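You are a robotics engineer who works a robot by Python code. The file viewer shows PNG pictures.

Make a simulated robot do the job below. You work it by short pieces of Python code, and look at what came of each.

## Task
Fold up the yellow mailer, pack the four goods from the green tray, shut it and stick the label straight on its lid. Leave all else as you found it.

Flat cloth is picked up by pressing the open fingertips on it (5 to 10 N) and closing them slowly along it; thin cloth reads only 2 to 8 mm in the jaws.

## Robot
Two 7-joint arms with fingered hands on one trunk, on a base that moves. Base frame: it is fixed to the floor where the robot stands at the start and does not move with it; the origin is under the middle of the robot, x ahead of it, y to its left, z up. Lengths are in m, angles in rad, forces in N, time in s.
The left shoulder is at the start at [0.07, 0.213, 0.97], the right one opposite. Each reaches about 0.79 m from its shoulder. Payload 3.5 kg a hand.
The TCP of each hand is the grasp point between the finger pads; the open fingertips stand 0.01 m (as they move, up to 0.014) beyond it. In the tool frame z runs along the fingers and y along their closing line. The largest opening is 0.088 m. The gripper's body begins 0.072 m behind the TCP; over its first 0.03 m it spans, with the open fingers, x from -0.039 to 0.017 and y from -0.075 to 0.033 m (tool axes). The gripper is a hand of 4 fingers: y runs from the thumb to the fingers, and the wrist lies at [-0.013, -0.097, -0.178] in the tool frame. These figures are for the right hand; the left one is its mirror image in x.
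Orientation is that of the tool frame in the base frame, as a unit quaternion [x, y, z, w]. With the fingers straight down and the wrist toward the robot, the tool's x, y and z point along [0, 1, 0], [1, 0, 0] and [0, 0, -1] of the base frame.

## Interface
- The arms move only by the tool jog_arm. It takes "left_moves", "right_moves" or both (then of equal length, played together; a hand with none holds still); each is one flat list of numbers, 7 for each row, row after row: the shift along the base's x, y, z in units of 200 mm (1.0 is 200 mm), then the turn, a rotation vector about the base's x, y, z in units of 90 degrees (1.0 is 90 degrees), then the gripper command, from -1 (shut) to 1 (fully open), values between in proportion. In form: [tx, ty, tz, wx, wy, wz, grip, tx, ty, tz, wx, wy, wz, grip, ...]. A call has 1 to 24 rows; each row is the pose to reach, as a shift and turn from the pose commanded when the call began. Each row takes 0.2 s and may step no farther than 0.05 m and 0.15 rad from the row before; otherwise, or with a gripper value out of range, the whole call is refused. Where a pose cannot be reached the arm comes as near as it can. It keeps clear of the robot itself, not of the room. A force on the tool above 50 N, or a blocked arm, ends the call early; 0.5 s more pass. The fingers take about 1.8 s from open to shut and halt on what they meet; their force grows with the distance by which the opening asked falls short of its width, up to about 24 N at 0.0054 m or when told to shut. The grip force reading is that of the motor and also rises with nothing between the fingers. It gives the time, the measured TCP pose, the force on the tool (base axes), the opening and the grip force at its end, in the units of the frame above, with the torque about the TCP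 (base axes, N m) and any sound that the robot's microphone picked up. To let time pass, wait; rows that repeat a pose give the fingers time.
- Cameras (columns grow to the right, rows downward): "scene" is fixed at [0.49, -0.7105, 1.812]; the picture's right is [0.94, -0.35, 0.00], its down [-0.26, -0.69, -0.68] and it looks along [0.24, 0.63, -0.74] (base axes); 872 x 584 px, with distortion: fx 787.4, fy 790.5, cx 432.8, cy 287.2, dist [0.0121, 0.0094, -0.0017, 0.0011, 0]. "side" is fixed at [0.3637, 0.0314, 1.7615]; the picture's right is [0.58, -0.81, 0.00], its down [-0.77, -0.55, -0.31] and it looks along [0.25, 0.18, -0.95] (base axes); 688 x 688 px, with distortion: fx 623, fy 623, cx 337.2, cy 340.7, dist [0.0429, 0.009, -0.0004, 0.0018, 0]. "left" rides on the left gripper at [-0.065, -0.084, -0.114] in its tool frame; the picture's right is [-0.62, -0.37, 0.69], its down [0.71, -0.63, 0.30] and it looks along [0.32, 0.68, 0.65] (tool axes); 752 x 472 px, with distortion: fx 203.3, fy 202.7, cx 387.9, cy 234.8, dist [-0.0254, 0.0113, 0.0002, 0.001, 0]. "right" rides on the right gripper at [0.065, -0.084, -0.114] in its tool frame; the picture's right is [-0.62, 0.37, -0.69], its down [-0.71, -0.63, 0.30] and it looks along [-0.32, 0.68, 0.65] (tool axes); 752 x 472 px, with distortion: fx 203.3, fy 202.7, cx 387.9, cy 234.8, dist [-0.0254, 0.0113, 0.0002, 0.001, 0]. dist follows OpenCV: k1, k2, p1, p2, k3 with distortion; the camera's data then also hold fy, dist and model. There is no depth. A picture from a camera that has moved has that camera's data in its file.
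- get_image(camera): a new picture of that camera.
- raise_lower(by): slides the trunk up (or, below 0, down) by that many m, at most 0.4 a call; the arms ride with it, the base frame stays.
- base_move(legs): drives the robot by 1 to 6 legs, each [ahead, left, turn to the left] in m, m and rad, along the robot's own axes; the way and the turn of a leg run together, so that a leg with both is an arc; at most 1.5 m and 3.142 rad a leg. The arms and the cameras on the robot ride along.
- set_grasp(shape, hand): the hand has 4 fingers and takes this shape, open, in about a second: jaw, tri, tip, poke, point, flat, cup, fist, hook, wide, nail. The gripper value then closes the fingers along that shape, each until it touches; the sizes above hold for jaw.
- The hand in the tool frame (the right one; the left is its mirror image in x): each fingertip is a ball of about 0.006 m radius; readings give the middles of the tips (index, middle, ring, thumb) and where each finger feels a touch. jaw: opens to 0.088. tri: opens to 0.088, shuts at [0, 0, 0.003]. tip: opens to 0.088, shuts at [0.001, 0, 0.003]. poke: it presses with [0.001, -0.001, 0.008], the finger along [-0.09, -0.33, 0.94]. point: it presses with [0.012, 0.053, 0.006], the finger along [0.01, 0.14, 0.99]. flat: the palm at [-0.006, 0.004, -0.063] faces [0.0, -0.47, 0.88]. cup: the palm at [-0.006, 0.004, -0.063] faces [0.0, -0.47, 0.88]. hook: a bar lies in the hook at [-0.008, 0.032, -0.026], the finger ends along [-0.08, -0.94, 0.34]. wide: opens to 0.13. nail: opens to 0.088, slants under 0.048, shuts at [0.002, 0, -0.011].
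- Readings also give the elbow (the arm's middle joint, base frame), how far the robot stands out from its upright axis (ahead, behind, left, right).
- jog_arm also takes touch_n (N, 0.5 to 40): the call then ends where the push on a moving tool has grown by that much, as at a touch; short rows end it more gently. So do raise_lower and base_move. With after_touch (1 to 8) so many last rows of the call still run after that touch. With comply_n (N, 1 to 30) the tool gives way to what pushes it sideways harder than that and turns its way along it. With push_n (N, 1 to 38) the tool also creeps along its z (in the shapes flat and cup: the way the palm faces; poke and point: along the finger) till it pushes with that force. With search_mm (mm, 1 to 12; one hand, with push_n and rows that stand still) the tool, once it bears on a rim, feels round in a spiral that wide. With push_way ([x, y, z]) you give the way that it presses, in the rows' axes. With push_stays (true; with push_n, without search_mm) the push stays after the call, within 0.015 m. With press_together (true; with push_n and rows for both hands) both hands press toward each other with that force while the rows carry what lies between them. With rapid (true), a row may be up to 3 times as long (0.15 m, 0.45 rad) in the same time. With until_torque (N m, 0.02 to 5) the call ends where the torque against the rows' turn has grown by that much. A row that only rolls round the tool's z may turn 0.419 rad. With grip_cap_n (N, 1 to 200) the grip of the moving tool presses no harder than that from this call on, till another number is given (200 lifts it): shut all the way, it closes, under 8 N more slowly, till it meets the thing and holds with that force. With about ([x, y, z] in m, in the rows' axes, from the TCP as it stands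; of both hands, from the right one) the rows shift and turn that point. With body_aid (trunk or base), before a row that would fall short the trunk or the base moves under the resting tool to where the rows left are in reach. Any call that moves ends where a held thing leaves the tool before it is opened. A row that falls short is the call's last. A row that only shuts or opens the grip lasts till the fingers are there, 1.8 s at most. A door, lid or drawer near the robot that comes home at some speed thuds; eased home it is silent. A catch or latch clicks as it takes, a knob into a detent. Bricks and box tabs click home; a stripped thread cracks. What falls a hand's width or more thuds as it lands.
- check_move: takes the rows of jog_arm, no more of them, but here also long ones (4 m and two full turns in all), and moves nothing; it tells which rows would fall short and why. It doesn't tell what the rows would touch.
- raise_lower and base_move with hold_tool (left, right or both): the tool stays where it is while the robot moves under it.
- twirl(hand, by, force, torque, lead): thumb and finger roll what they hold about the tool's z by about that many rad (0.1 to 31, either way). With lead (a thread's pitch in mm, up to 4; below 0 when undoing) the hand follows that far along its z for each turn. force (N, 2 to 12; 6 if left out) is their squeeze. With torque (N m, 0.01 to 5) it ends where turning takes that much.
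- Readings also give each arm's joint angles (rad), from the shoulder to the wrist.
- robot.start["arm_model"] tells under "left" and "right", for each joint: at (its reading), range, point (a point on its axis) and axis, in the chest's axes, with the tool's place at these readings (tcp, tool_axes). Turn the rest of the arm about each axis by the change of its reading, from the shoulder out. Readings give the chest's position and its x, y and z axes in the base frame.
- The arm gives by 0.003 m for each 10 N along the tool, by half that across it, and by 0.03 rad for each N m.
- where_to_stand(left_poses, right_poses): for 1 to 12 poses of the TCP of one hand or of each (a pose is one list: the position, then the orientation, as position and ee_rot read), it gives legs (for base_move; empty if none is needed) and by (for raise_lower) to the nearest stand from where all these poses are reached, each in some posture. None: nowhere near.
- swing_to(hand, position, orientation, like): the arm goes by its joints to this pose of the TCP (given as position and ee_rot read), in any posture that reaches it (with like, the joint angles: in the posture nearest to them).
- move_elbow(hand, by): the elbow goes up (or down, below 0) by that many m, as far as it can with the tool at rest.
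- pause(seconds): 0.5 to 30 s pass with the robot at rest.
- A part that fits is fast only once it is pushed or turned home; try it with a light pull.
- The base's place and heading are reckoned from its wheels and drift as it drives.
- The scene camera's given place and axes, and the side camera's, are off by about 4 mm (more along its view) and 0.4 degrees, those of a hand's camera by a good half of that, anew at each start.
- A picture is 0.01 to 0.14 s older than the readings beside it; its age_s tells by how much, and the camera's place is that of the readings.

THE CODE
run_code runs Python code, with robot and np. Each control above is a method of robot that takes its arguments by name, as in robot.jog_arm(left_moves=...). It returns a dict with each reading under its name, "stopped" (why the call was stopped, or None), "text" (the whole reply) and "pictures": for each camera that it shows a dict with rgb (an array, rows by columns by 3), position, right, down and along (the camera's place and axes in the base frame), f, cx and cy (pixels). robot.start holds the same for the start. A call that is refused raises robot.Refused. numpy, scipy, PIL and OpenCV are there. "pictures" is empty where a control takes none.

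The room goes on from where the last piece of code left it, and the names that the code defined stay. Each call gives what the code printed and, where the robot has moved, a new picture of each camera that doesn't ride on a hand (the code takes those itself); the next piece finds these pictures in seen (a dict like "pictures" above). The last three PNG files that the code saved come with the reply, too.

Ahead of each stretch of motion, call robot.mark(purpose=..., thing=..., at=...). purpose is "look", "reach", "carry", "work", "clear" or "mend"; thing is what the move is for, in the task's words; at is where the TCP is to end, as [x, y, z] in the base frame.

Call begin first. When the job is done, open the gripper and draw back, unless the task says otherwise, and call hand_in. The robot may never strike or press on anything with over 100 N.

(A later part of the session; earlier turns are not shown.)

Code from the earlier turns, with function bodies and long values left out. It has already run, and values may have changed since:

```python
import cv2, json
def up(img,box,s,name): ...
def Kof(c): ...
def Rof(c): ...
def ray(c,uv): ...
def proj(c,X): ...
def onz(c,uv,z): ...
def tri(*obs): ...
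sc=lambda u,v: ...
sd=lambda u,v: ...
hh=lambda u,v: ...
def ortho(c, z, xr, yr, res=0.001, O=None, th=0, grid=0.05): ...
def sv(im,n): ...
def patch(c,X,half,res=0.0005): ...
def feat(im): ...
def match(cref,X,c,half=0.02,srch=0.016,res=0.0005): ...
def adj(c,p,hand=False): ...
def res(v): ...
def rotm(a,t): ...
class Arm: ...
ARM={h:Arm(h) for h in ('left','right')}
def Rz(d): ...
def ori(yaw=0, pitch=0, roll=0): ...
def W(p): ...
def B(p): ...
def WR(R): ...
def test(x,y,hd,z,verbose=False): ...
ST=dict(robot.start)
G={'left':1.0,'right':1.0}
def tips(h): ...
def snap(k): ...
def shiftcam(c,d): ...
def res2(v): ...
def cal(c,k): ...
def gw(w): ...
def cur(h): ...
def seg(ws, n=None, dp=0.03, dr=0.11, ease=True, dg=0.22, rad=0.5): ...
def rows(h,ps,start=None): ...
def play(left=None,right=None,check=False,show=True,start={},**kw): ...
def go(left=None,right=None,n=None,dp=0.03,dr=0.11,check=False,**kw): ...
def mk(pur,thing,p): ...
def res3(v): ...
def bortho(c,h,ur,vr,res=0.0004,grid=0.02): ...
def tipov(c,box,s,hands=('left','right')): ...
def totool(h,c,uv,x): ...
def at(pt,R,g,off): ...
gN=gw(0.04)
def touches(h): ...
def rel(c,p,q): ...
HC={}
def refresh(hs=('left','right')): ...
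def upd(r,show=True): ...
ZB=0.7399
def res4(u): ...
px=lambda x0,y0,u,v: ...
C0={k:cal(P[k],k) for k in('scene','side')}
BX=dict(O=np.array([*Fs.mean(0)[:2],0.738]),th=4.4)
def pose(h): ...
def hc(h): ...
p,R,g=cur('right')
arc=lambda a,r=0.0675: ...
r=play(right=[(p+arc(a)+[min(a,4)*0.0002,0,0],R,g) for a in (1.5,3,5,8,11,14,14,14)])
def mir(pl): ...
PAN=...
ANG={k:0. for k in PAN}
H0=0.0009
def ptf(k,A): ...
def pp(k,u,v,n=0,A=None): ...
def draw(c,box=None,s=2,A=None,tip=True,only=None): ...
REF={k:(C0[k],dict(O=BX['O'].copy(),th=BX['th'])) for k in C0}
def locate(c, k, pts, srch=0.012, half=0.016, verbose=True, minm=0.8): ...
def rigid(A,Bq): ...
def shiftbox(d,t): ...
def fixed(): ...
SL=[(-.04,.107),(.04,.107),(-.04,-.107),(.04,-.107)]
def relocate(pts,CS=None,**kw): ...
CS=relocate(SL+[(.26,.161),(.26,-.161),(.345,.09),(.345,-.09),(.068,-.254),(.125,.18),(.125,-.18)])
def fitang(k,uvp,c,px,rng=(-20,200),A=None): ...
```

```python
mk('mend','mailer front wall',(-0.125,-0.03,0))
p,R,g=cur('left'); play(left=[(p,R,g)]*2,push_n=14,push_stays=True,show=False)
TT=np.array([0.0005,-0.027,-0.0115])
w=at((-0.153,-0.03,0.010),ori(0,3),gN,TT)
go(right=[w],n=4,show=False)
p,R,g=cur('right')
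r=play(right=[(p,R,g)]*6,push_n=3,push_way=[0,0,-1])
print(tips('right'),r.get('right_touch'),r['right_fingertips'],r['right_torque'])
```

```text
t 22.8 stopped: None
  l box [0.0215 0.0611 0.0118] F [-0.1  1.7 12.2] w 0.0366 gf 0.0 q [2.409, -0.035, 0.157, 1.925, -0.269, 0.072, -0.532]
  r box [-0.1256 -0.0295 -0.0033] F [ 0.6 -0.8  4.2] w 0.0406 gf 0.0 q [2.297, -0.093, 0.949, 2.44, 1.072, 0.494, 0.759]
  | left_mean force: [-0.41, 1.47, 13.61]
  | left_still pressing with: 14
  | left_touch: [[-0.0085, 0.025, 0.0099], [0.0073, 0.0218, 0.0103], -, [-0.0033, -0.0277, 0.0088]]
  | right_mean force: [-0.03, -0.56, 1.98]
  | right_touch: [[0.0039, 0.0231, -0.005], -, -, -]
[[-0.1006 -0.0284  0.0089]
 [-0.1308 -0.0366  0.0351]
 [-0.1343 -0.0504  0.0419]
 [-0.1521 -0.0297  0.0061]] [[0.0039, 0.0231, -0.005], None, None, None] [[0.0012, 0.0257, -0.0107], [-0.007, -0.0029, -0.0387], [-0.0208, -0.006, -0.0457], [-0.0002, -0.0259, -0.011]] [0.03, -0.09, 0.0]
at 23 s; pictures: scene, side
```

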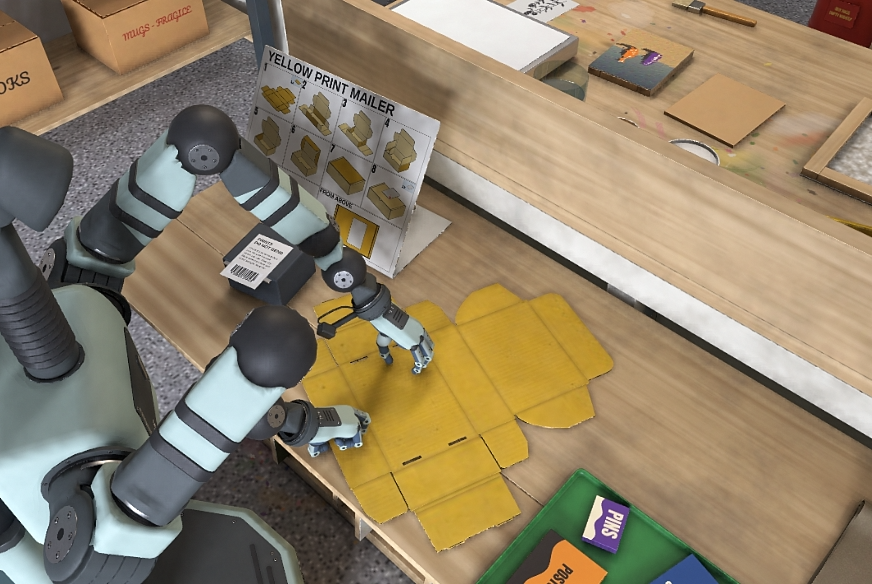

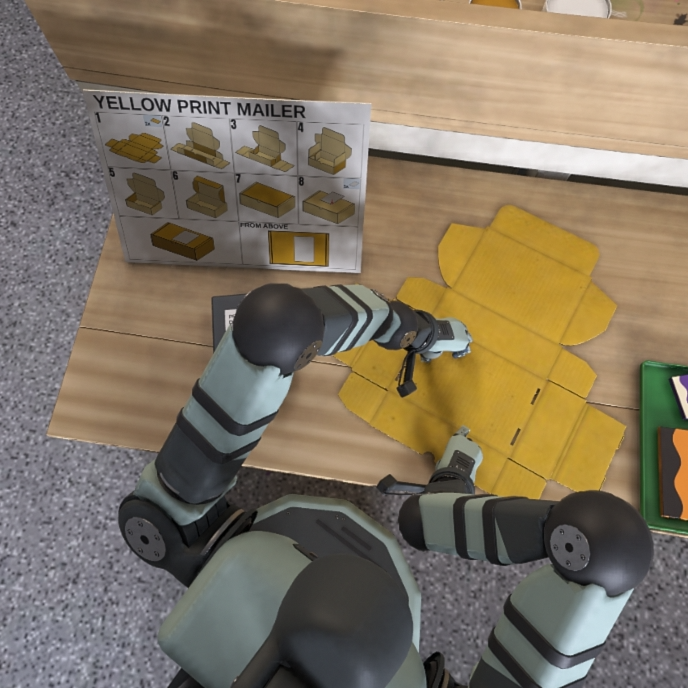

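```python
p,R,g=cur('right'); t0=p+R@TT
ps=[at(t0+[0.0015*i,0,0],ori(0,3+min(i,2)*1.4),g,TT) for i in (1,2,3,4,4.3,4.3,4.3)]
r=play(right=ps,push_n=3,push_way=[0,0,-1])
print(tips('right'),r.get('right_touch'),r['right_fingertips'],r['right_torque'])
sv(draw(hc('right'),(300,200,440,350),7),'a.png')
```

```text
t 24.7 stopped: None
  l box [0.0203 0.0611 0.0131] F [ 0.2  0.6 15.6] w 0.0334 gf 0.0 q [2.41, -0.038, 0.157, 1.922, -0.265, 0.061, -0.527]
  r box [-0.1202 -0.0303 -0.0038] F [-1.8 -0.2  3.2] w 0.0412 gf 0.1 q [2.297, -0.119, 0.935, 2.431, 1.086, 0.52, 0.78]
  | left_mean force: [-0.28, 0.99, 14.31]
  | left_still pressing with: 14
  | left_touch: [-, [0.0067, 0.0227, 0.0104], -, [-0.0027, -0.0272, 0.0098]]
  | right_mean force: [-2.41, -0.94, 3.16]
  | right_touch: [-, -, -, [0.0005, -0.024, -0.0069]]
[[-0.0956 -0.0291  0.0092]
 [-0.1266 -0.0372  0.0345]
 [-0.1303 -0.051   0.0413]
 [-0.1482 -0.0298  0.0056]] [None, None, None, [0.0005, -0.024, -0.0069]] [[0.0012, 0.0257, -0.0107], [-0.007, -0.0029, -0.0387], [-0.0208, -0.006, -0.0457], [0.0006, -0.027, -0.0119]] [0.0, 0.09, 0.02]
at 25 s; pictures: scene, side, a.png
```

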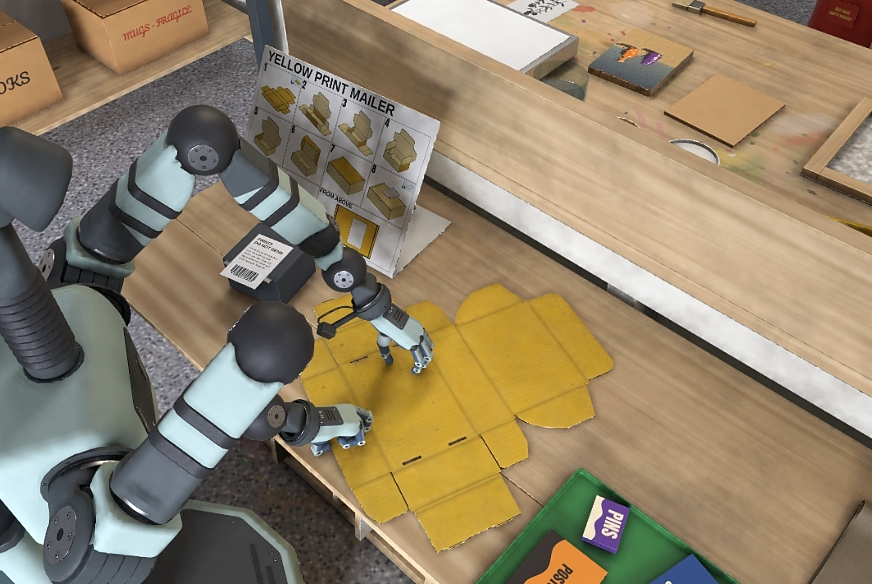

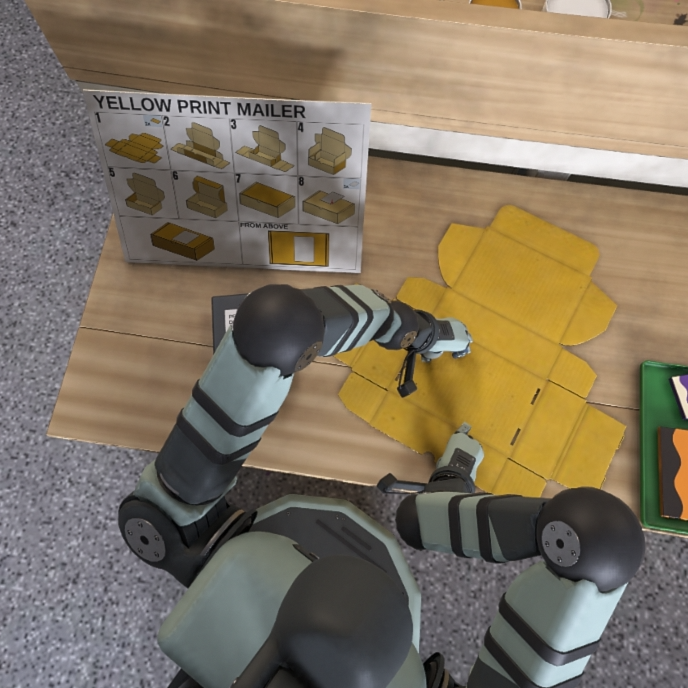

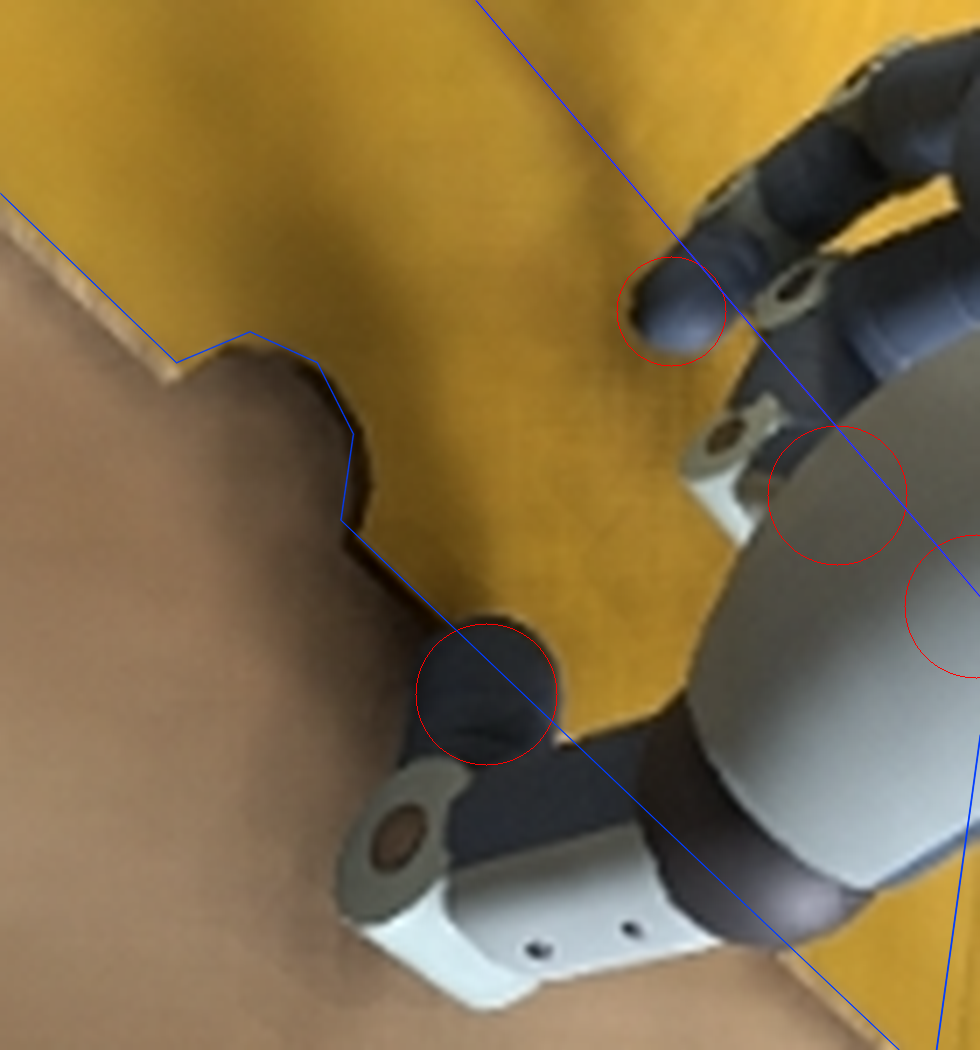

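```python
mk('work','mailer front wall',(-0.118,-0.03,0.012))
p,R,g=cur('right'); fw=list(Rz(BX['th'])@[1,0,0])
r=play(right=[(p+[0,0,z],R,g) for z in (0,0,0,0,0.001,0.002,0.0035,0.005,0.007,0.009,0.011,0.011)],push_n=4.5,push_way=fw)
print(tips('right'),r.get('right_touch'),r['right_fingertips'],r['right_torque'])
sv(draw(hc('right'),(200,100,440,350),5),'a.png')
```

```text
t 27.6 stopped: None
  l box [0.0217 0.0601 0.0121] F [-0.2 -0.3 14.7] w 0.0349 gf 0.2 q [2.41, -0.038, 0.157, 1.923, -0.265, 0.063, -0.529]
  r box [-0.1165 -0.0295  0.0063] F [0.3 0.6 0.4] w 0.0401 gf 0.1 q [2.325, -0.091, 0.953, 2.431, 1.077, 0.49, 0.752]
  | left_still pressing with: 14
  | left_touch: [[-0.0081, 0.0248, 0.0102], [0.0074, 0.0224, 0.0101], -, [-0.003, -0.0267, 0.0091]]
[[-0.0918 -0.0283  0.0192]
 [-0.1229 -0.0365  0.0445]
 [-0.1266 -0.0502  0.0513]
 [-0.1443 -0.0285  0.016 ]] None [[0.0012, 0.0257, -0.0107], [-0.007, -0.0029, -0.0387], [-0.0208, -0.006, -0.0457], [0.001, -0.0268, -0.0122]] [0.04, 0.01, 0.02]
at 28 s; pictures: scene, side, a.png
```

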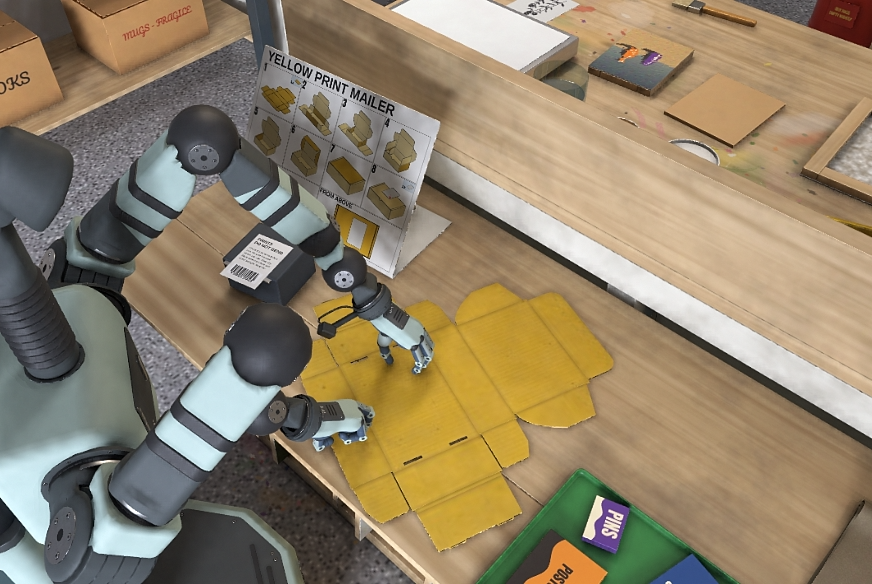

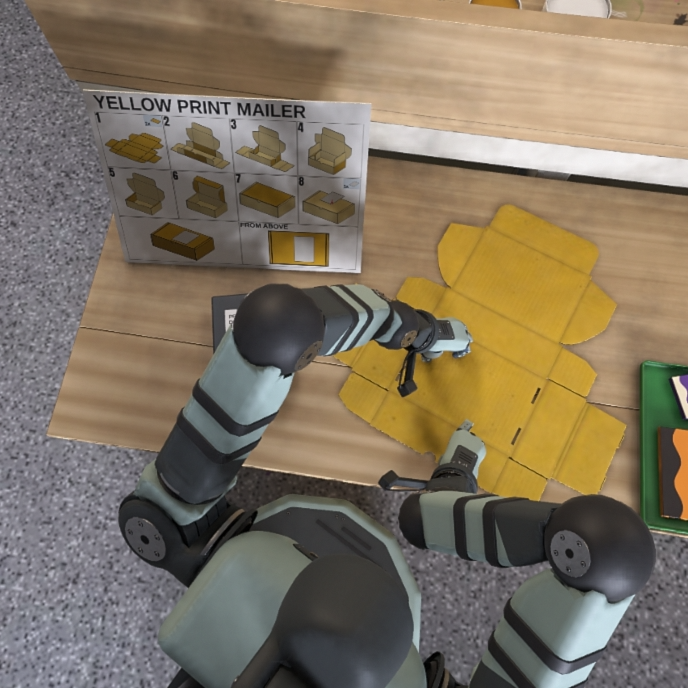

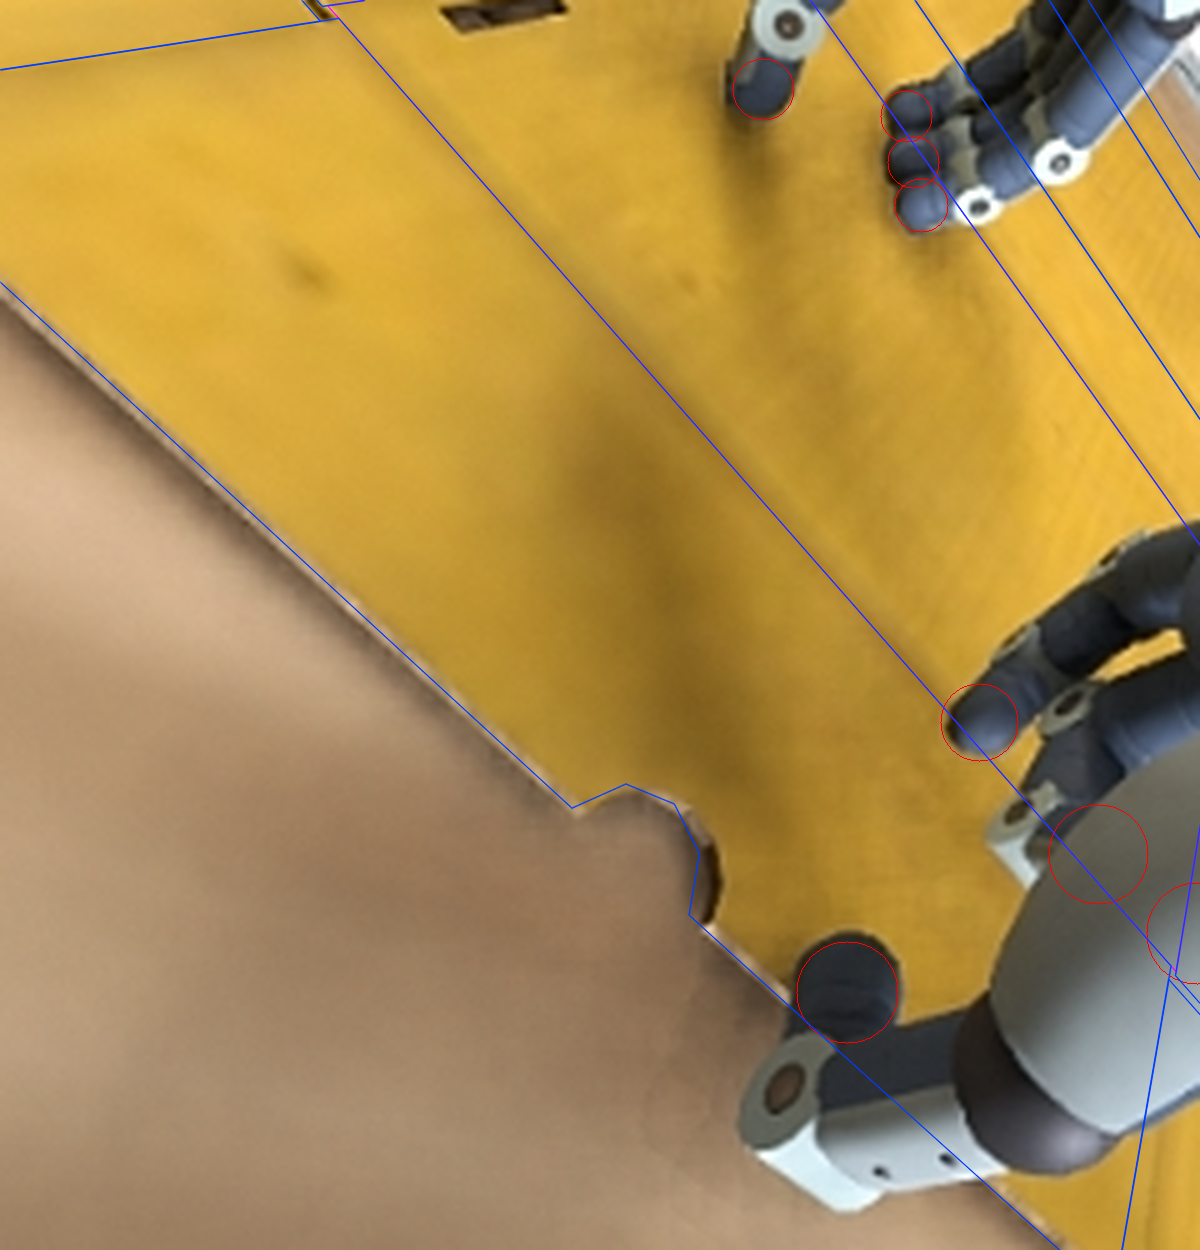

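```python
mk('mend','yellow mailer',(-0.035,0.039,0.012))
r=upd(robot.raise_lower(by=0.14,hold_tool='both')); print(r['chest position'])
CS=relocate(SL+[(.26,.161),(.26,-.161),(.345,.09),(.345,-.09),(.068,-.254),(.125,.18),(.125,-.18)],verbose=False)
E=np.array([onz(C0['side'],uv,0.738) for uv in [(48,434),(300,475),(640,527)]]+[onz(C0['scene'],uv,0.738) for uv in [(86,262),(425,580)]])
k=np.polyfit(E[:,1],E[:,0],1); NT=np.array([1,-k[0],0])/np.hypot(1,k[0]); DT=k[1]*NT[0]; print(NT,DT,E@NT)
def depth(p): return W(p)@NT-DT
print([round(depth(p),3) for p in[(0,0,0),(-.142,-.11,0),(-.068,-.254,0),(-.074,-.112,0)]])
```

```text
t 30.4 stopped: None
  l box [0.0212 0.061  0.0126] F [-0.2 -0.5 14.6] w 0.0331 gf 0.1 q [1.988, -0.065, 0.12, 1.745, -0.288, 0.284, -0.627]
  r box [-0.1169 -0.0292  0.0066] F [0.  1.2 0.1] w 0.0405 gf 0.0 q [1.869, -0.328, 0.628, 2.169, 1.065, 0.826, 0.836]
  | left_still pressing with: 14
  | left_touch: [-, -, -, [-0.0035, -0.0274, 0.0105]]
[0.2171, 0.0003, 1.1079]

shift [ 0.9089 -0.1808] 0.33265601741341067 18
box now {'O': array([0.7106, 0.0015, 0.7382]), 'th': np.float64(5.768852218528131)}
[0.8924 0.4512 0.    ] 0.44377941729270587 [0.4444 0.4424 0.4495 0.4442 0.4384]
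[np.float64(0.191), np.float64(0.019), np.float64(0.036), np.float64(0.082)]
at 30 s; pictures: scene, side
```

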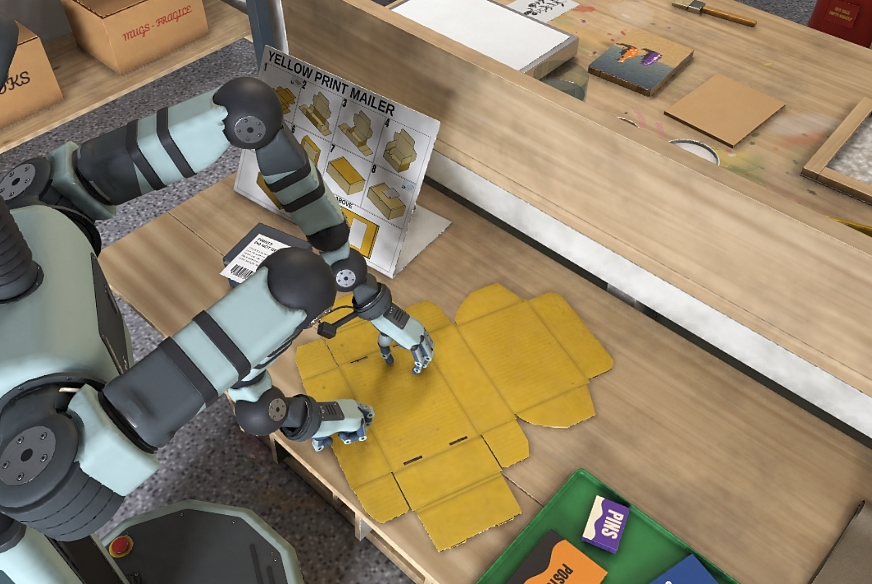

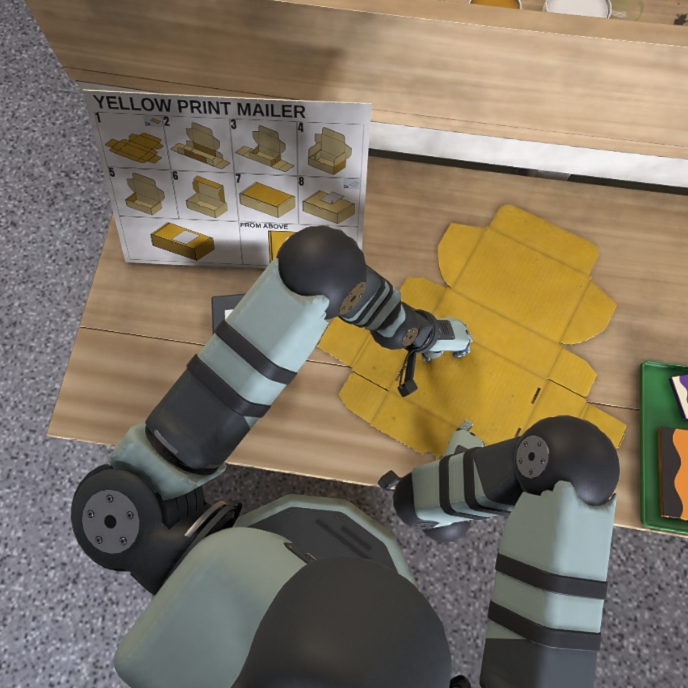

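```python
nb=Rz(BX['th']).T@NT; D=-0.058*nb; print(D)
pl,Rl,gl=cur('left')
Lw=[(pl+D,Rl,gl)]
for yaw,pit in[(20,22),(35,24),(0,22)]:
    Rw=[at(np.array([-0.156,-0.08,0.016])+D,ori(yaw,pit),gN,TT)]
    go(left=Lw,right=Rw+[at(np.array([-0.156,-0.08,-0.009])+D,ori(yaw,pit),gN,TT)],check=True)
    c=np.array(ST['chest position']); print(ARM['right'].ik(W(Rw[0][0])-c,WR(Rw[0][1]),ST['right_joint angles']))
```

```text
[-0.0541 -0.0208 -0.    ]
right hand would fall short: row 3, 4, 5, 6, 7 (row 3: joint 2, 5 at its end (1 is at the shoulder); short by 0.011 m and 0.052 rad; another posture of the arm reaches the last pose; with body_aid the robot looks for a place from which the rows are in reach)
left fingertips at the last pose, as now bent (base frame): [[0.686, 0.019, 0.742], [0.696, 0.029, 0.742], [0.705, 0.04, 0.745], [0.653, 0.054, 0.742]]
right fingertips at the last pose, as now bent (base frame): [[0.557, -0.098, 0.749], [0.526, -0.122, 0.764], [0.528, -0.137, 0.77], [0.512, -0.12, 0.73]]
(array([1.5882, 0.059 , 0.3917, 2.4351, 0.9172, 1.8034, 0.3022]), np.float64(1.1188630228279524e-16), np.float64(3.6982171631928545e-16))
every row is in reach
left fingertips at the last pose, as now bent (base frame): [[0.686, 0.019, 0.742], [0.696, 0.029, 0.742], [0.705, 0.04, 0.745], [0.653, 0.054, 0.742]]
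right fingertips at the last pose, as now bent (base frame): [[0.549, -0.088, 0.751], [0.525, -0.119, 0.765], [0.53, -0.133, 0.77], [0.512, -0.12, 0.73]]
(array([ 1.5737, -0.1873,  0.1631,  2.3832,  1.1278,  1.9724,  0.6762]), np.float64(1.1857187100668868e-16), np.float64(1.1883213245546864e-16))
right hand would fall short: row 2, 3, 4, 5, 6 (row 2: joint 2, 5 at its end (1 is at the shoulder); short by 0.006 m and 0.017 rad; another posture of the arm reaches the last pose; with body_aid the robot looks for a place from which the rows are in reach)
left fingertips at the last pose, as now bent (base frame): [[0.686, 0.019, 0.742], [0.696, 0.029, 0.742], [0.705, 0.04, 0.745], [0.653, 0.054, 0.742]]
right fingertips at the last pose, as now bent (base frame): [[0.561, -0.115, 0.749], [0.525, -0.126, 0.764], [0.521, -0.141, 0.77], [0.512, -0.12, 0.73]]
(array([ 1.7225, -0.4014,  0.3592,  2.3387,  1.4661,  1.1376,  1.4467]), np.float64(0.046460523549900885), np.float64(0.18152614854836804))
at 30 s; pictures: scene, side
```

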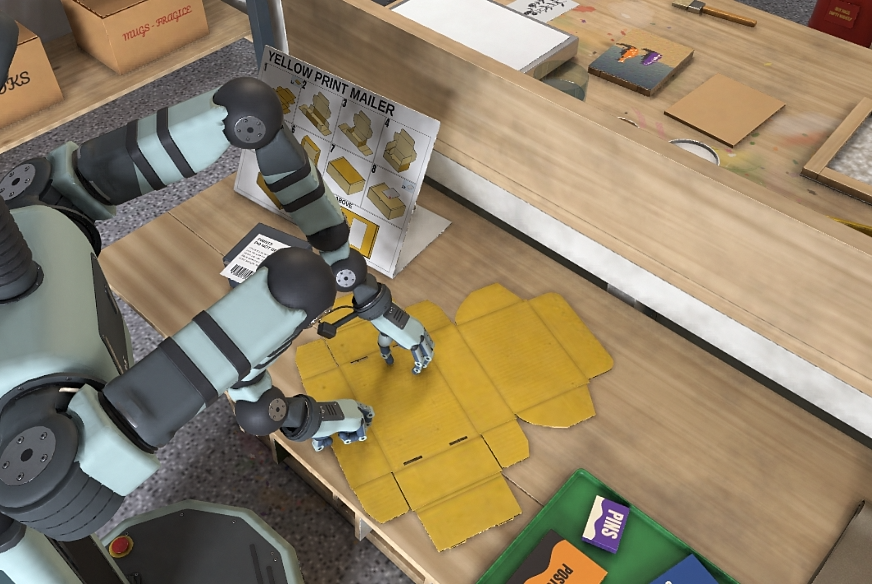

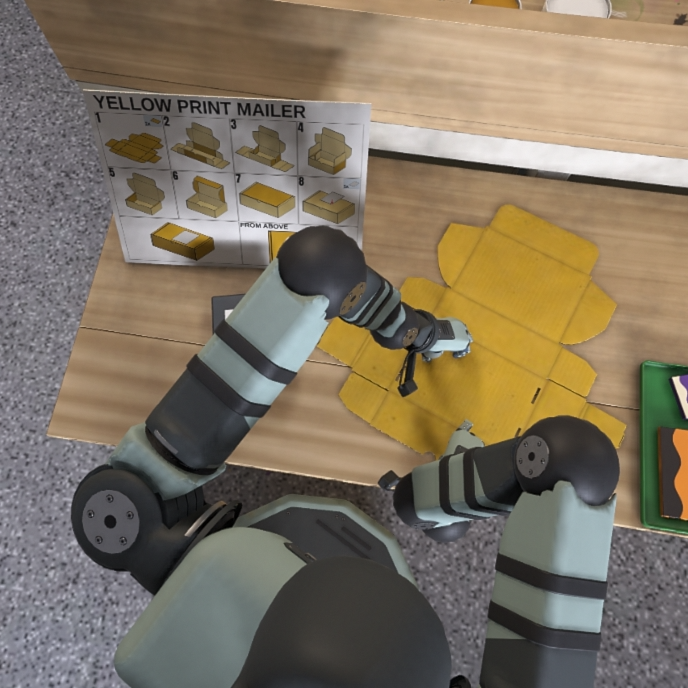

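```python
mk('work','yellow mailer',pl+D)
Rw=[at(np.array([-0.162,-0.08,0.016])+D,ori(35,21),gN,TT)]
go(left=Lw,right=Rw,n=12)
shiftbox(D,0)
PTS=SL+[(.26,.161),(.26,-.161),(.345,.09),(.345,-.09),(.068,-.254),(.125,.18),(.125,-.18)]
CS=relocate(PTS,srch=0.03)
sv(draw(CS['scene'],(230,270,640,584),3.5),'a.png'); sv(draw(hc('right'),None,2),'b.png')
```

```text
t 33.3 stopped: None
  l box [-0.031   0.0425  0.0129] F [ 4.5  1.9 13.6] w 0.0368 gf 0.2 q [2.039, -0.129, 0.187, 1.93, -0.225, 0.452, -0.583]
  r box [-0.1902 -0.0843  0.0164] F [ 0.1 -0.  -0.4] w 0.0405 gf 0.1 q [1.581, -0.14, 0.225, 2.419, 1.218, 1.936, 0.675]
  | left_touch: [[-0.0093, 0.0234, 0.0089], -, -, [-0.0004, -0.0266, 0.0088]]
box now {'O': array([ 0.6588, -0.0247,  0.7382]), 'th': np.float64(5.768852218528131)}
(-0.04, 0.107) 0.14 [10.5  1. ]; (0.04, 0.107) 0.17 [22. 29.]; (-0.04, -0.107) 0.68 [-13.   15.5]; (0.04, -0.107) 0.87 [-24.5  20.5]; (0.26, 0.161) 0.67 [29.5 21. ]; (0.26, -0.161) 0.67 [20.  20.5]; (0.345, 0.09) 0.73 [29.5  9. ]; (0.345, -0.09) 0.76 [-22.  -30.5]; (0.068, -0.254) 0.63 [ 27.5 -14. ]; (0.125, 0.18) 0.67 [25.5 22. ]; (0.125, -0.18) 0.65 [28.5 20. ]; (-0.04, 0.107) 0.6 [-9.5 22. ]; (0.04, 0.107) 0.49 [  7. -15.]; (-0.04, -0.107) 0.66 [-14.   15.5]; (0.04, -0.107) 0.92 [-24.   20.5]; (0.26, 0.161) 0.65 [30.  21.5]; (0.26, -0.161) 0.71 [30. 21.]; (0.345, 0.09) 0.73 [30.  8.]; (0.345, -0.09) 0.8 [-16.5 -17. ]; (0.068, -0.254) 0.57 [ 29.5 -14.5]; (0.125, 0.18) 0.68 [26. 21.]; (0.125, -0.18) 0.71 [30. 20.]; 
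shift [-24.25  20.5 ] 0.0 2
box now {'O': array([ 0.6326, -0.0067,  0.7382]), 'th': np.float64(5.768852218528131)}
at 33 s; pictures: scene, side, a.png, b.png
```

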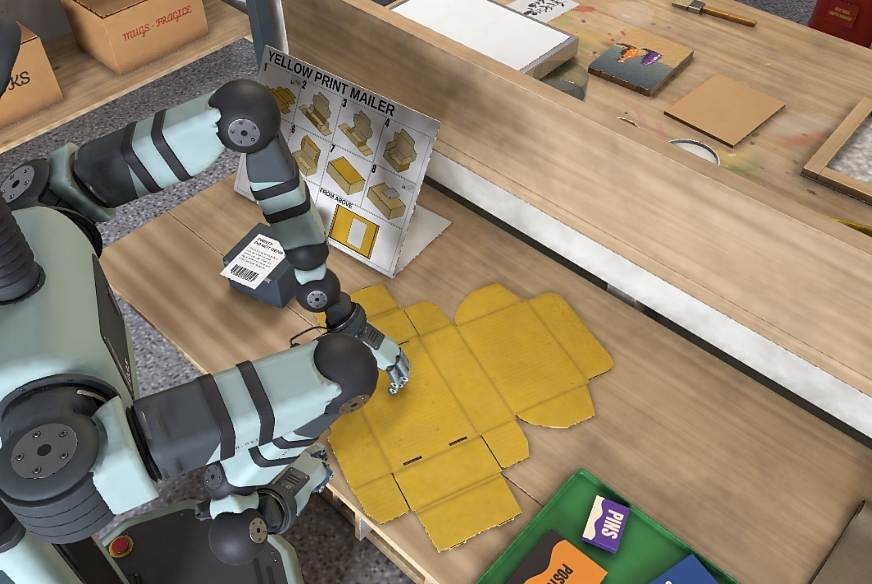

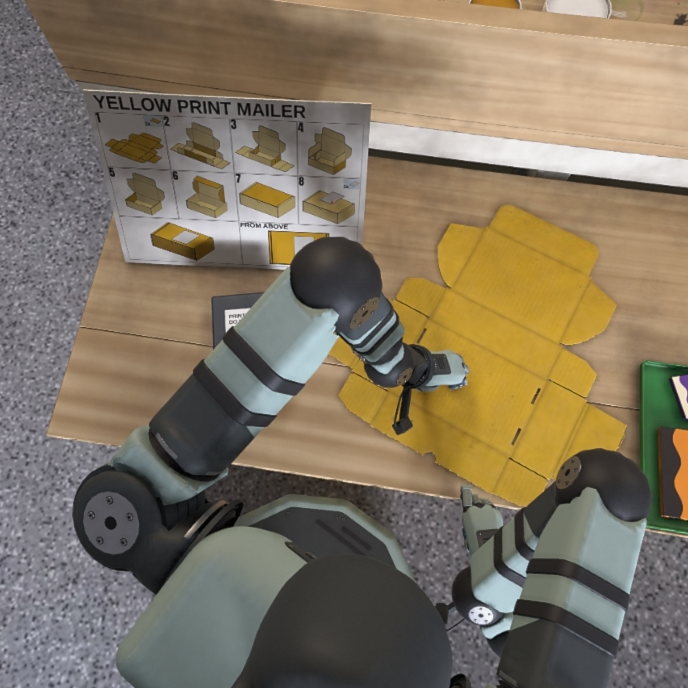

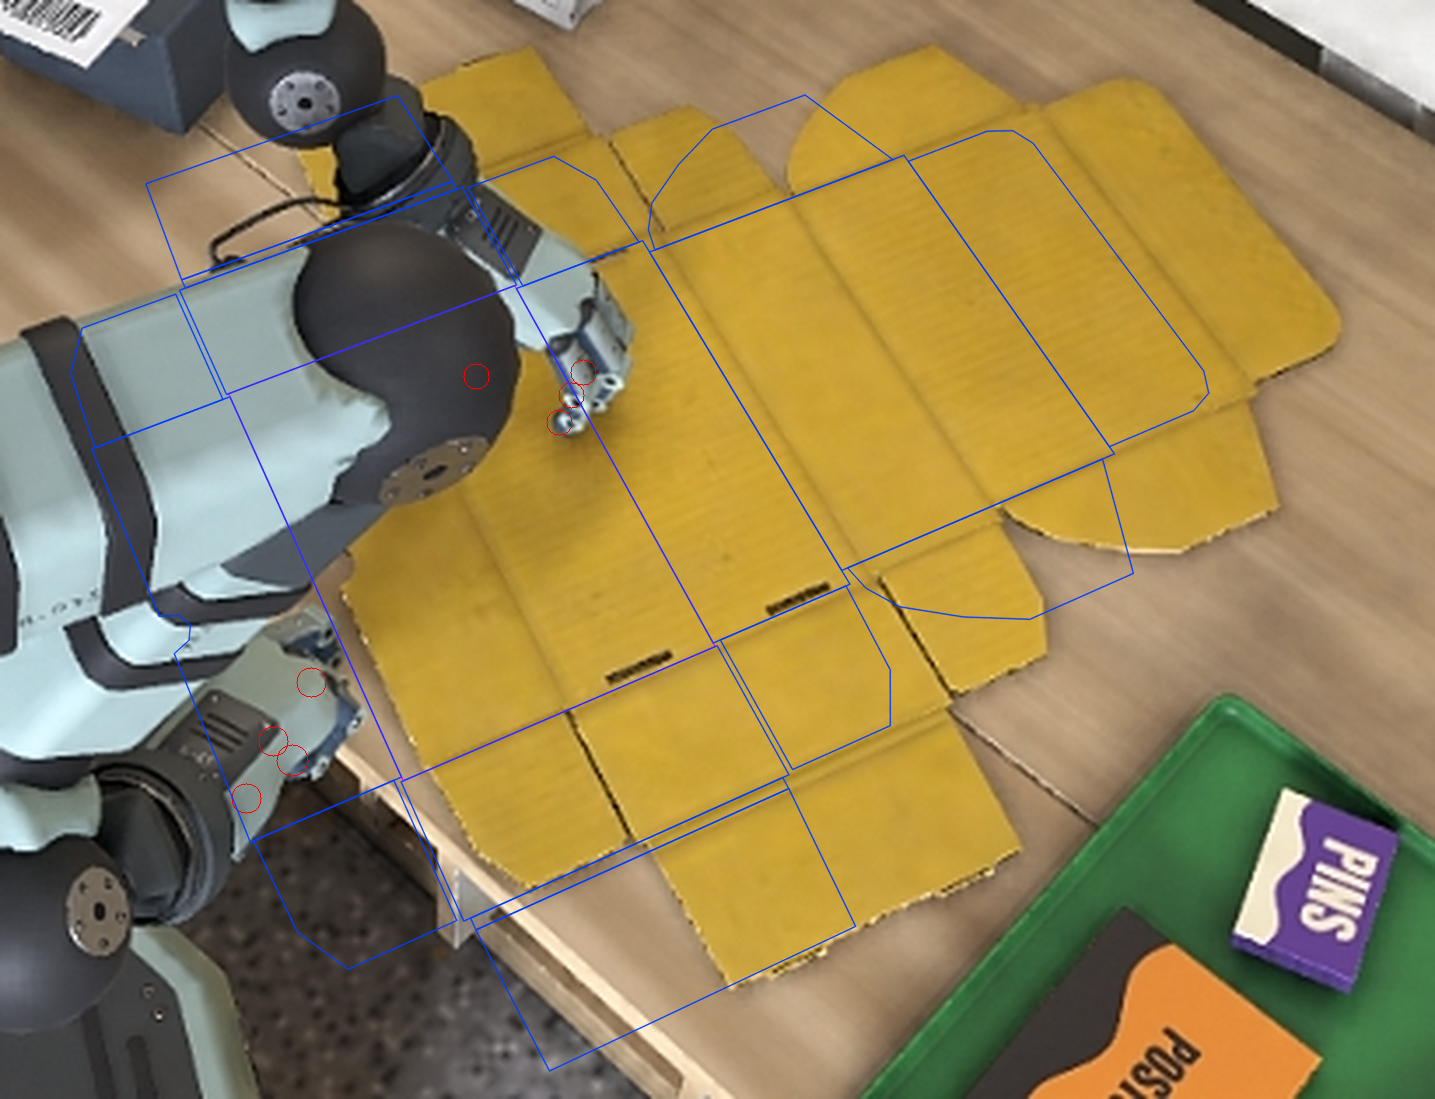

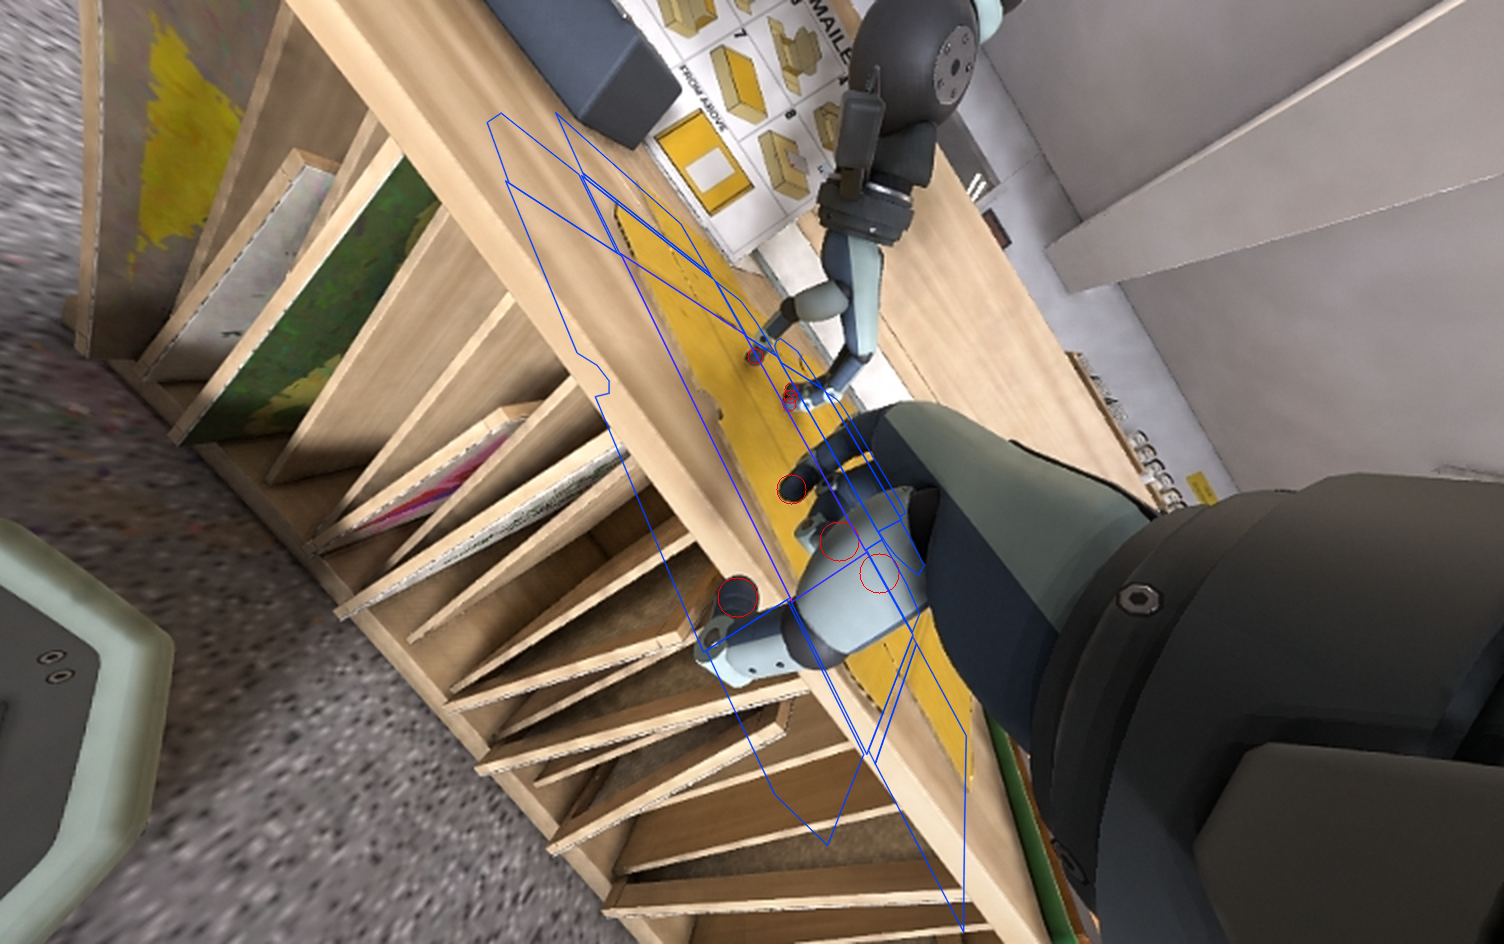

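```python
BX=dict(O=np.array([0.7106,0.0015,0.7382]),th=5.77)
CS=relocate(PTS,verbose=False)
mk('mend','yellow mailer',(-0.025,0.085,0.03))
go(left=[((-0.025,0.07,0.035),ori(-60,-10),G['left'])],n=4,show=False)
r=upd(robot.set_grasp(shape='flat',hand='left')); G['left']=1.0; print(r['left_fingertips']); print(tips('left'))
sv(draw(hc('right'),(250,0,550,300),4),'a.png')
```

```text
shift [-0.6467 -0.2341] 0.0545625901011618 19
box now {'O': array([0.71  , 0.0012, 0.7382]), 'th': np.float64(5.824562590101161)}
t 35.6 stopped: None
  l box [-0.0288  0.0687  0.0293] F [ 0.   0.1 -1. ] w 0.0804 gf 0.1 q [2.115, -0.131, 0.11, 1.855, -0.3, 0.084, -0.756]
  r box [-0.1893 -0.084   0.0162] F [0.7 0.3 0.7] w 0.0405 gf 0.0 q [1.581, -0.138, 0.227, 2.419, 1.218, 1.936, 0.674]
[[-0.0104, 0.079, -0.0187], [0.0082, 0.0839, -0.0102], [0.0268, 0.076, -0.014], [-0.039, 0.0438, -0.0376]]
[[ 0.0026 -0.0067  0.0338]
 [ 0.0203 -0.0004  0.0246]
 [ 0.0329  0.0151  0.0296]
 [-0.0378  0.0062  0.0587]]
at 36 s; pictures: scene, side, a.png
```

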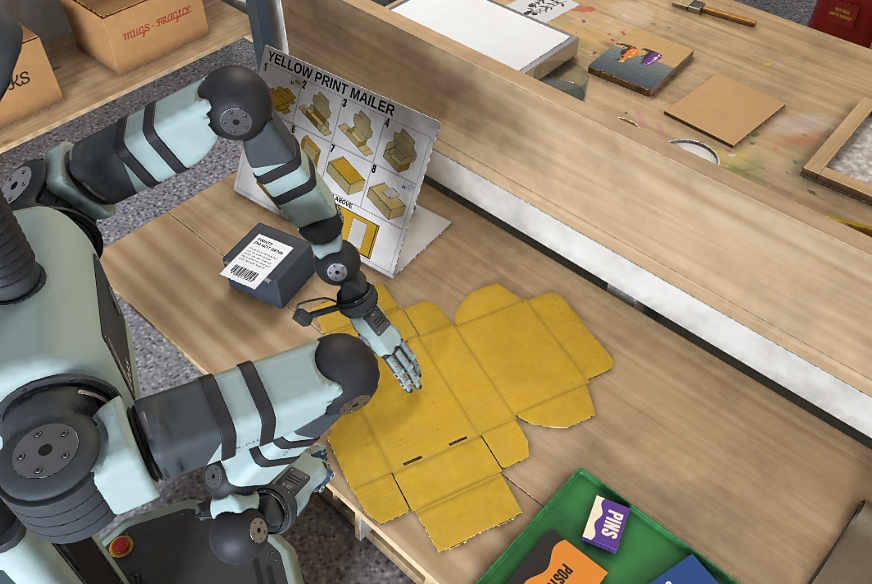

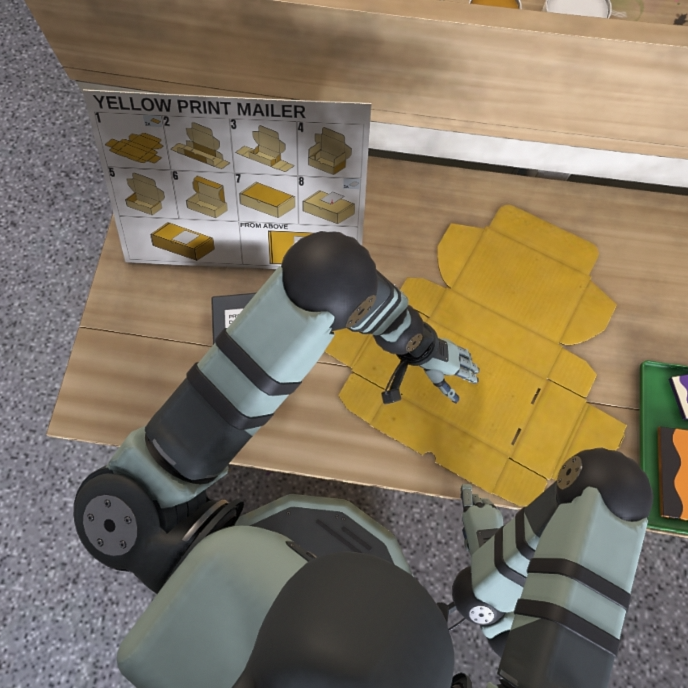

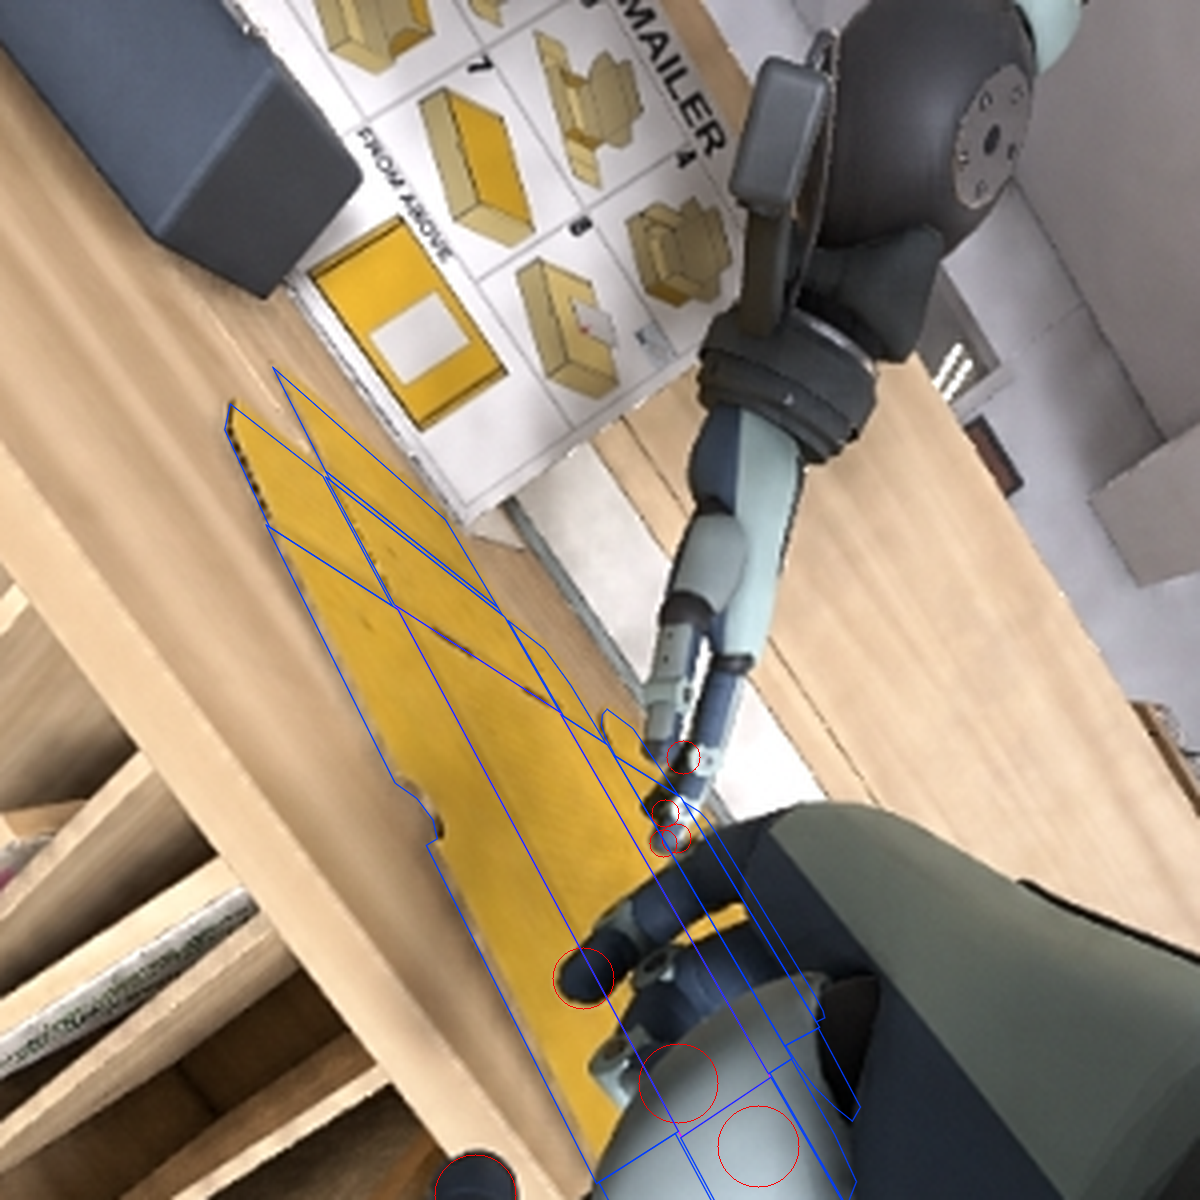

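```python
RLf=ori(-60,-10)@rotm([0,1,0],np.radians(-12))
MF=np.array([0.0082,0.086,-0.013])
w=at((0.015,0.0,0.014),RLf,1,MF)
go(left=[w],n=4); print(ST['left_fingertips']); print(tips('left'))
p,R,g=cur('left'); r=play(left=[(p,R,g)]*5,push_n=10,push_way=[0,0,-1]); print(ST['left_fingertips']); print(tips('left'))
```

```text
t 37.1 stopped: None
  l box [-0.0366  0.0679  0.0173] F [-0.   0.8  0.1] w 0.0 gf 0.0 q [2.019, -0.016, 0.103, 1.754, -0.398, -0.08, -0.735]
  r box [-0.1894 -0.0839  0.0161] F [ 0.1 -0.2  0. ] w 0.0405 gf 0.0 q [1.581, -0.136, 0.227, 2.419, 1.218, 1.936, 0.674]
[[-0.0101, 0.0811, -0.0212], [0.0088, 0.0873, -0.0128], [0.0281, 0.0811, -0.0205], [-0.0356, 0.0474, -0.0393]]
[[ 0.0008 -0.0073  0.026 ]
 [ 0.0173 -0.0024  0.013 ]
 [ 0.0322  0.0126  0.0175]
 [-0.0322  0.0074  0.0545]]
t 38.6 stopped: None
  l box [-0.0368  0.0691  0.0061] F [-1.4  1.   3.9] w 0.0 gf 0.1 q [1.981, -0.01, 0.099, 1.735, -0.408, -0.054, -0.754]
  r box [-0.1897 -0.0835  0.0161] F [ 0.3 -0.1 -0.7] w 0.0405 gf 0.0 q [1.581, -0.14, 0.225, 2.417, 1.22, 1.934, 0.677]
  | left_mean force: [-0.92, 0.86, 3.39]
  | left_touch: [-, [0.0087, 0.0895, -0.0119], [0.0293, 0.0828, -0.0148], -]
  | right_mean force: [0.25, 0.08, -0.07]
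[[-0.0101, 0.0811, -0.0212], [0.0082, 0.0886, -0.016], [0.0281, 0.0821, -0.0204], [-0.0351, 0.0478, -0.0399]]
[[ 0.0006 -0.0059  0.0162]
 [ 0.0182 -0.0026  0.0063]
 [ 0.0326  0.0132  0.0075]
 [-0.032   0.009   0.0444]]
at 39 s; pictures: scene, side
```

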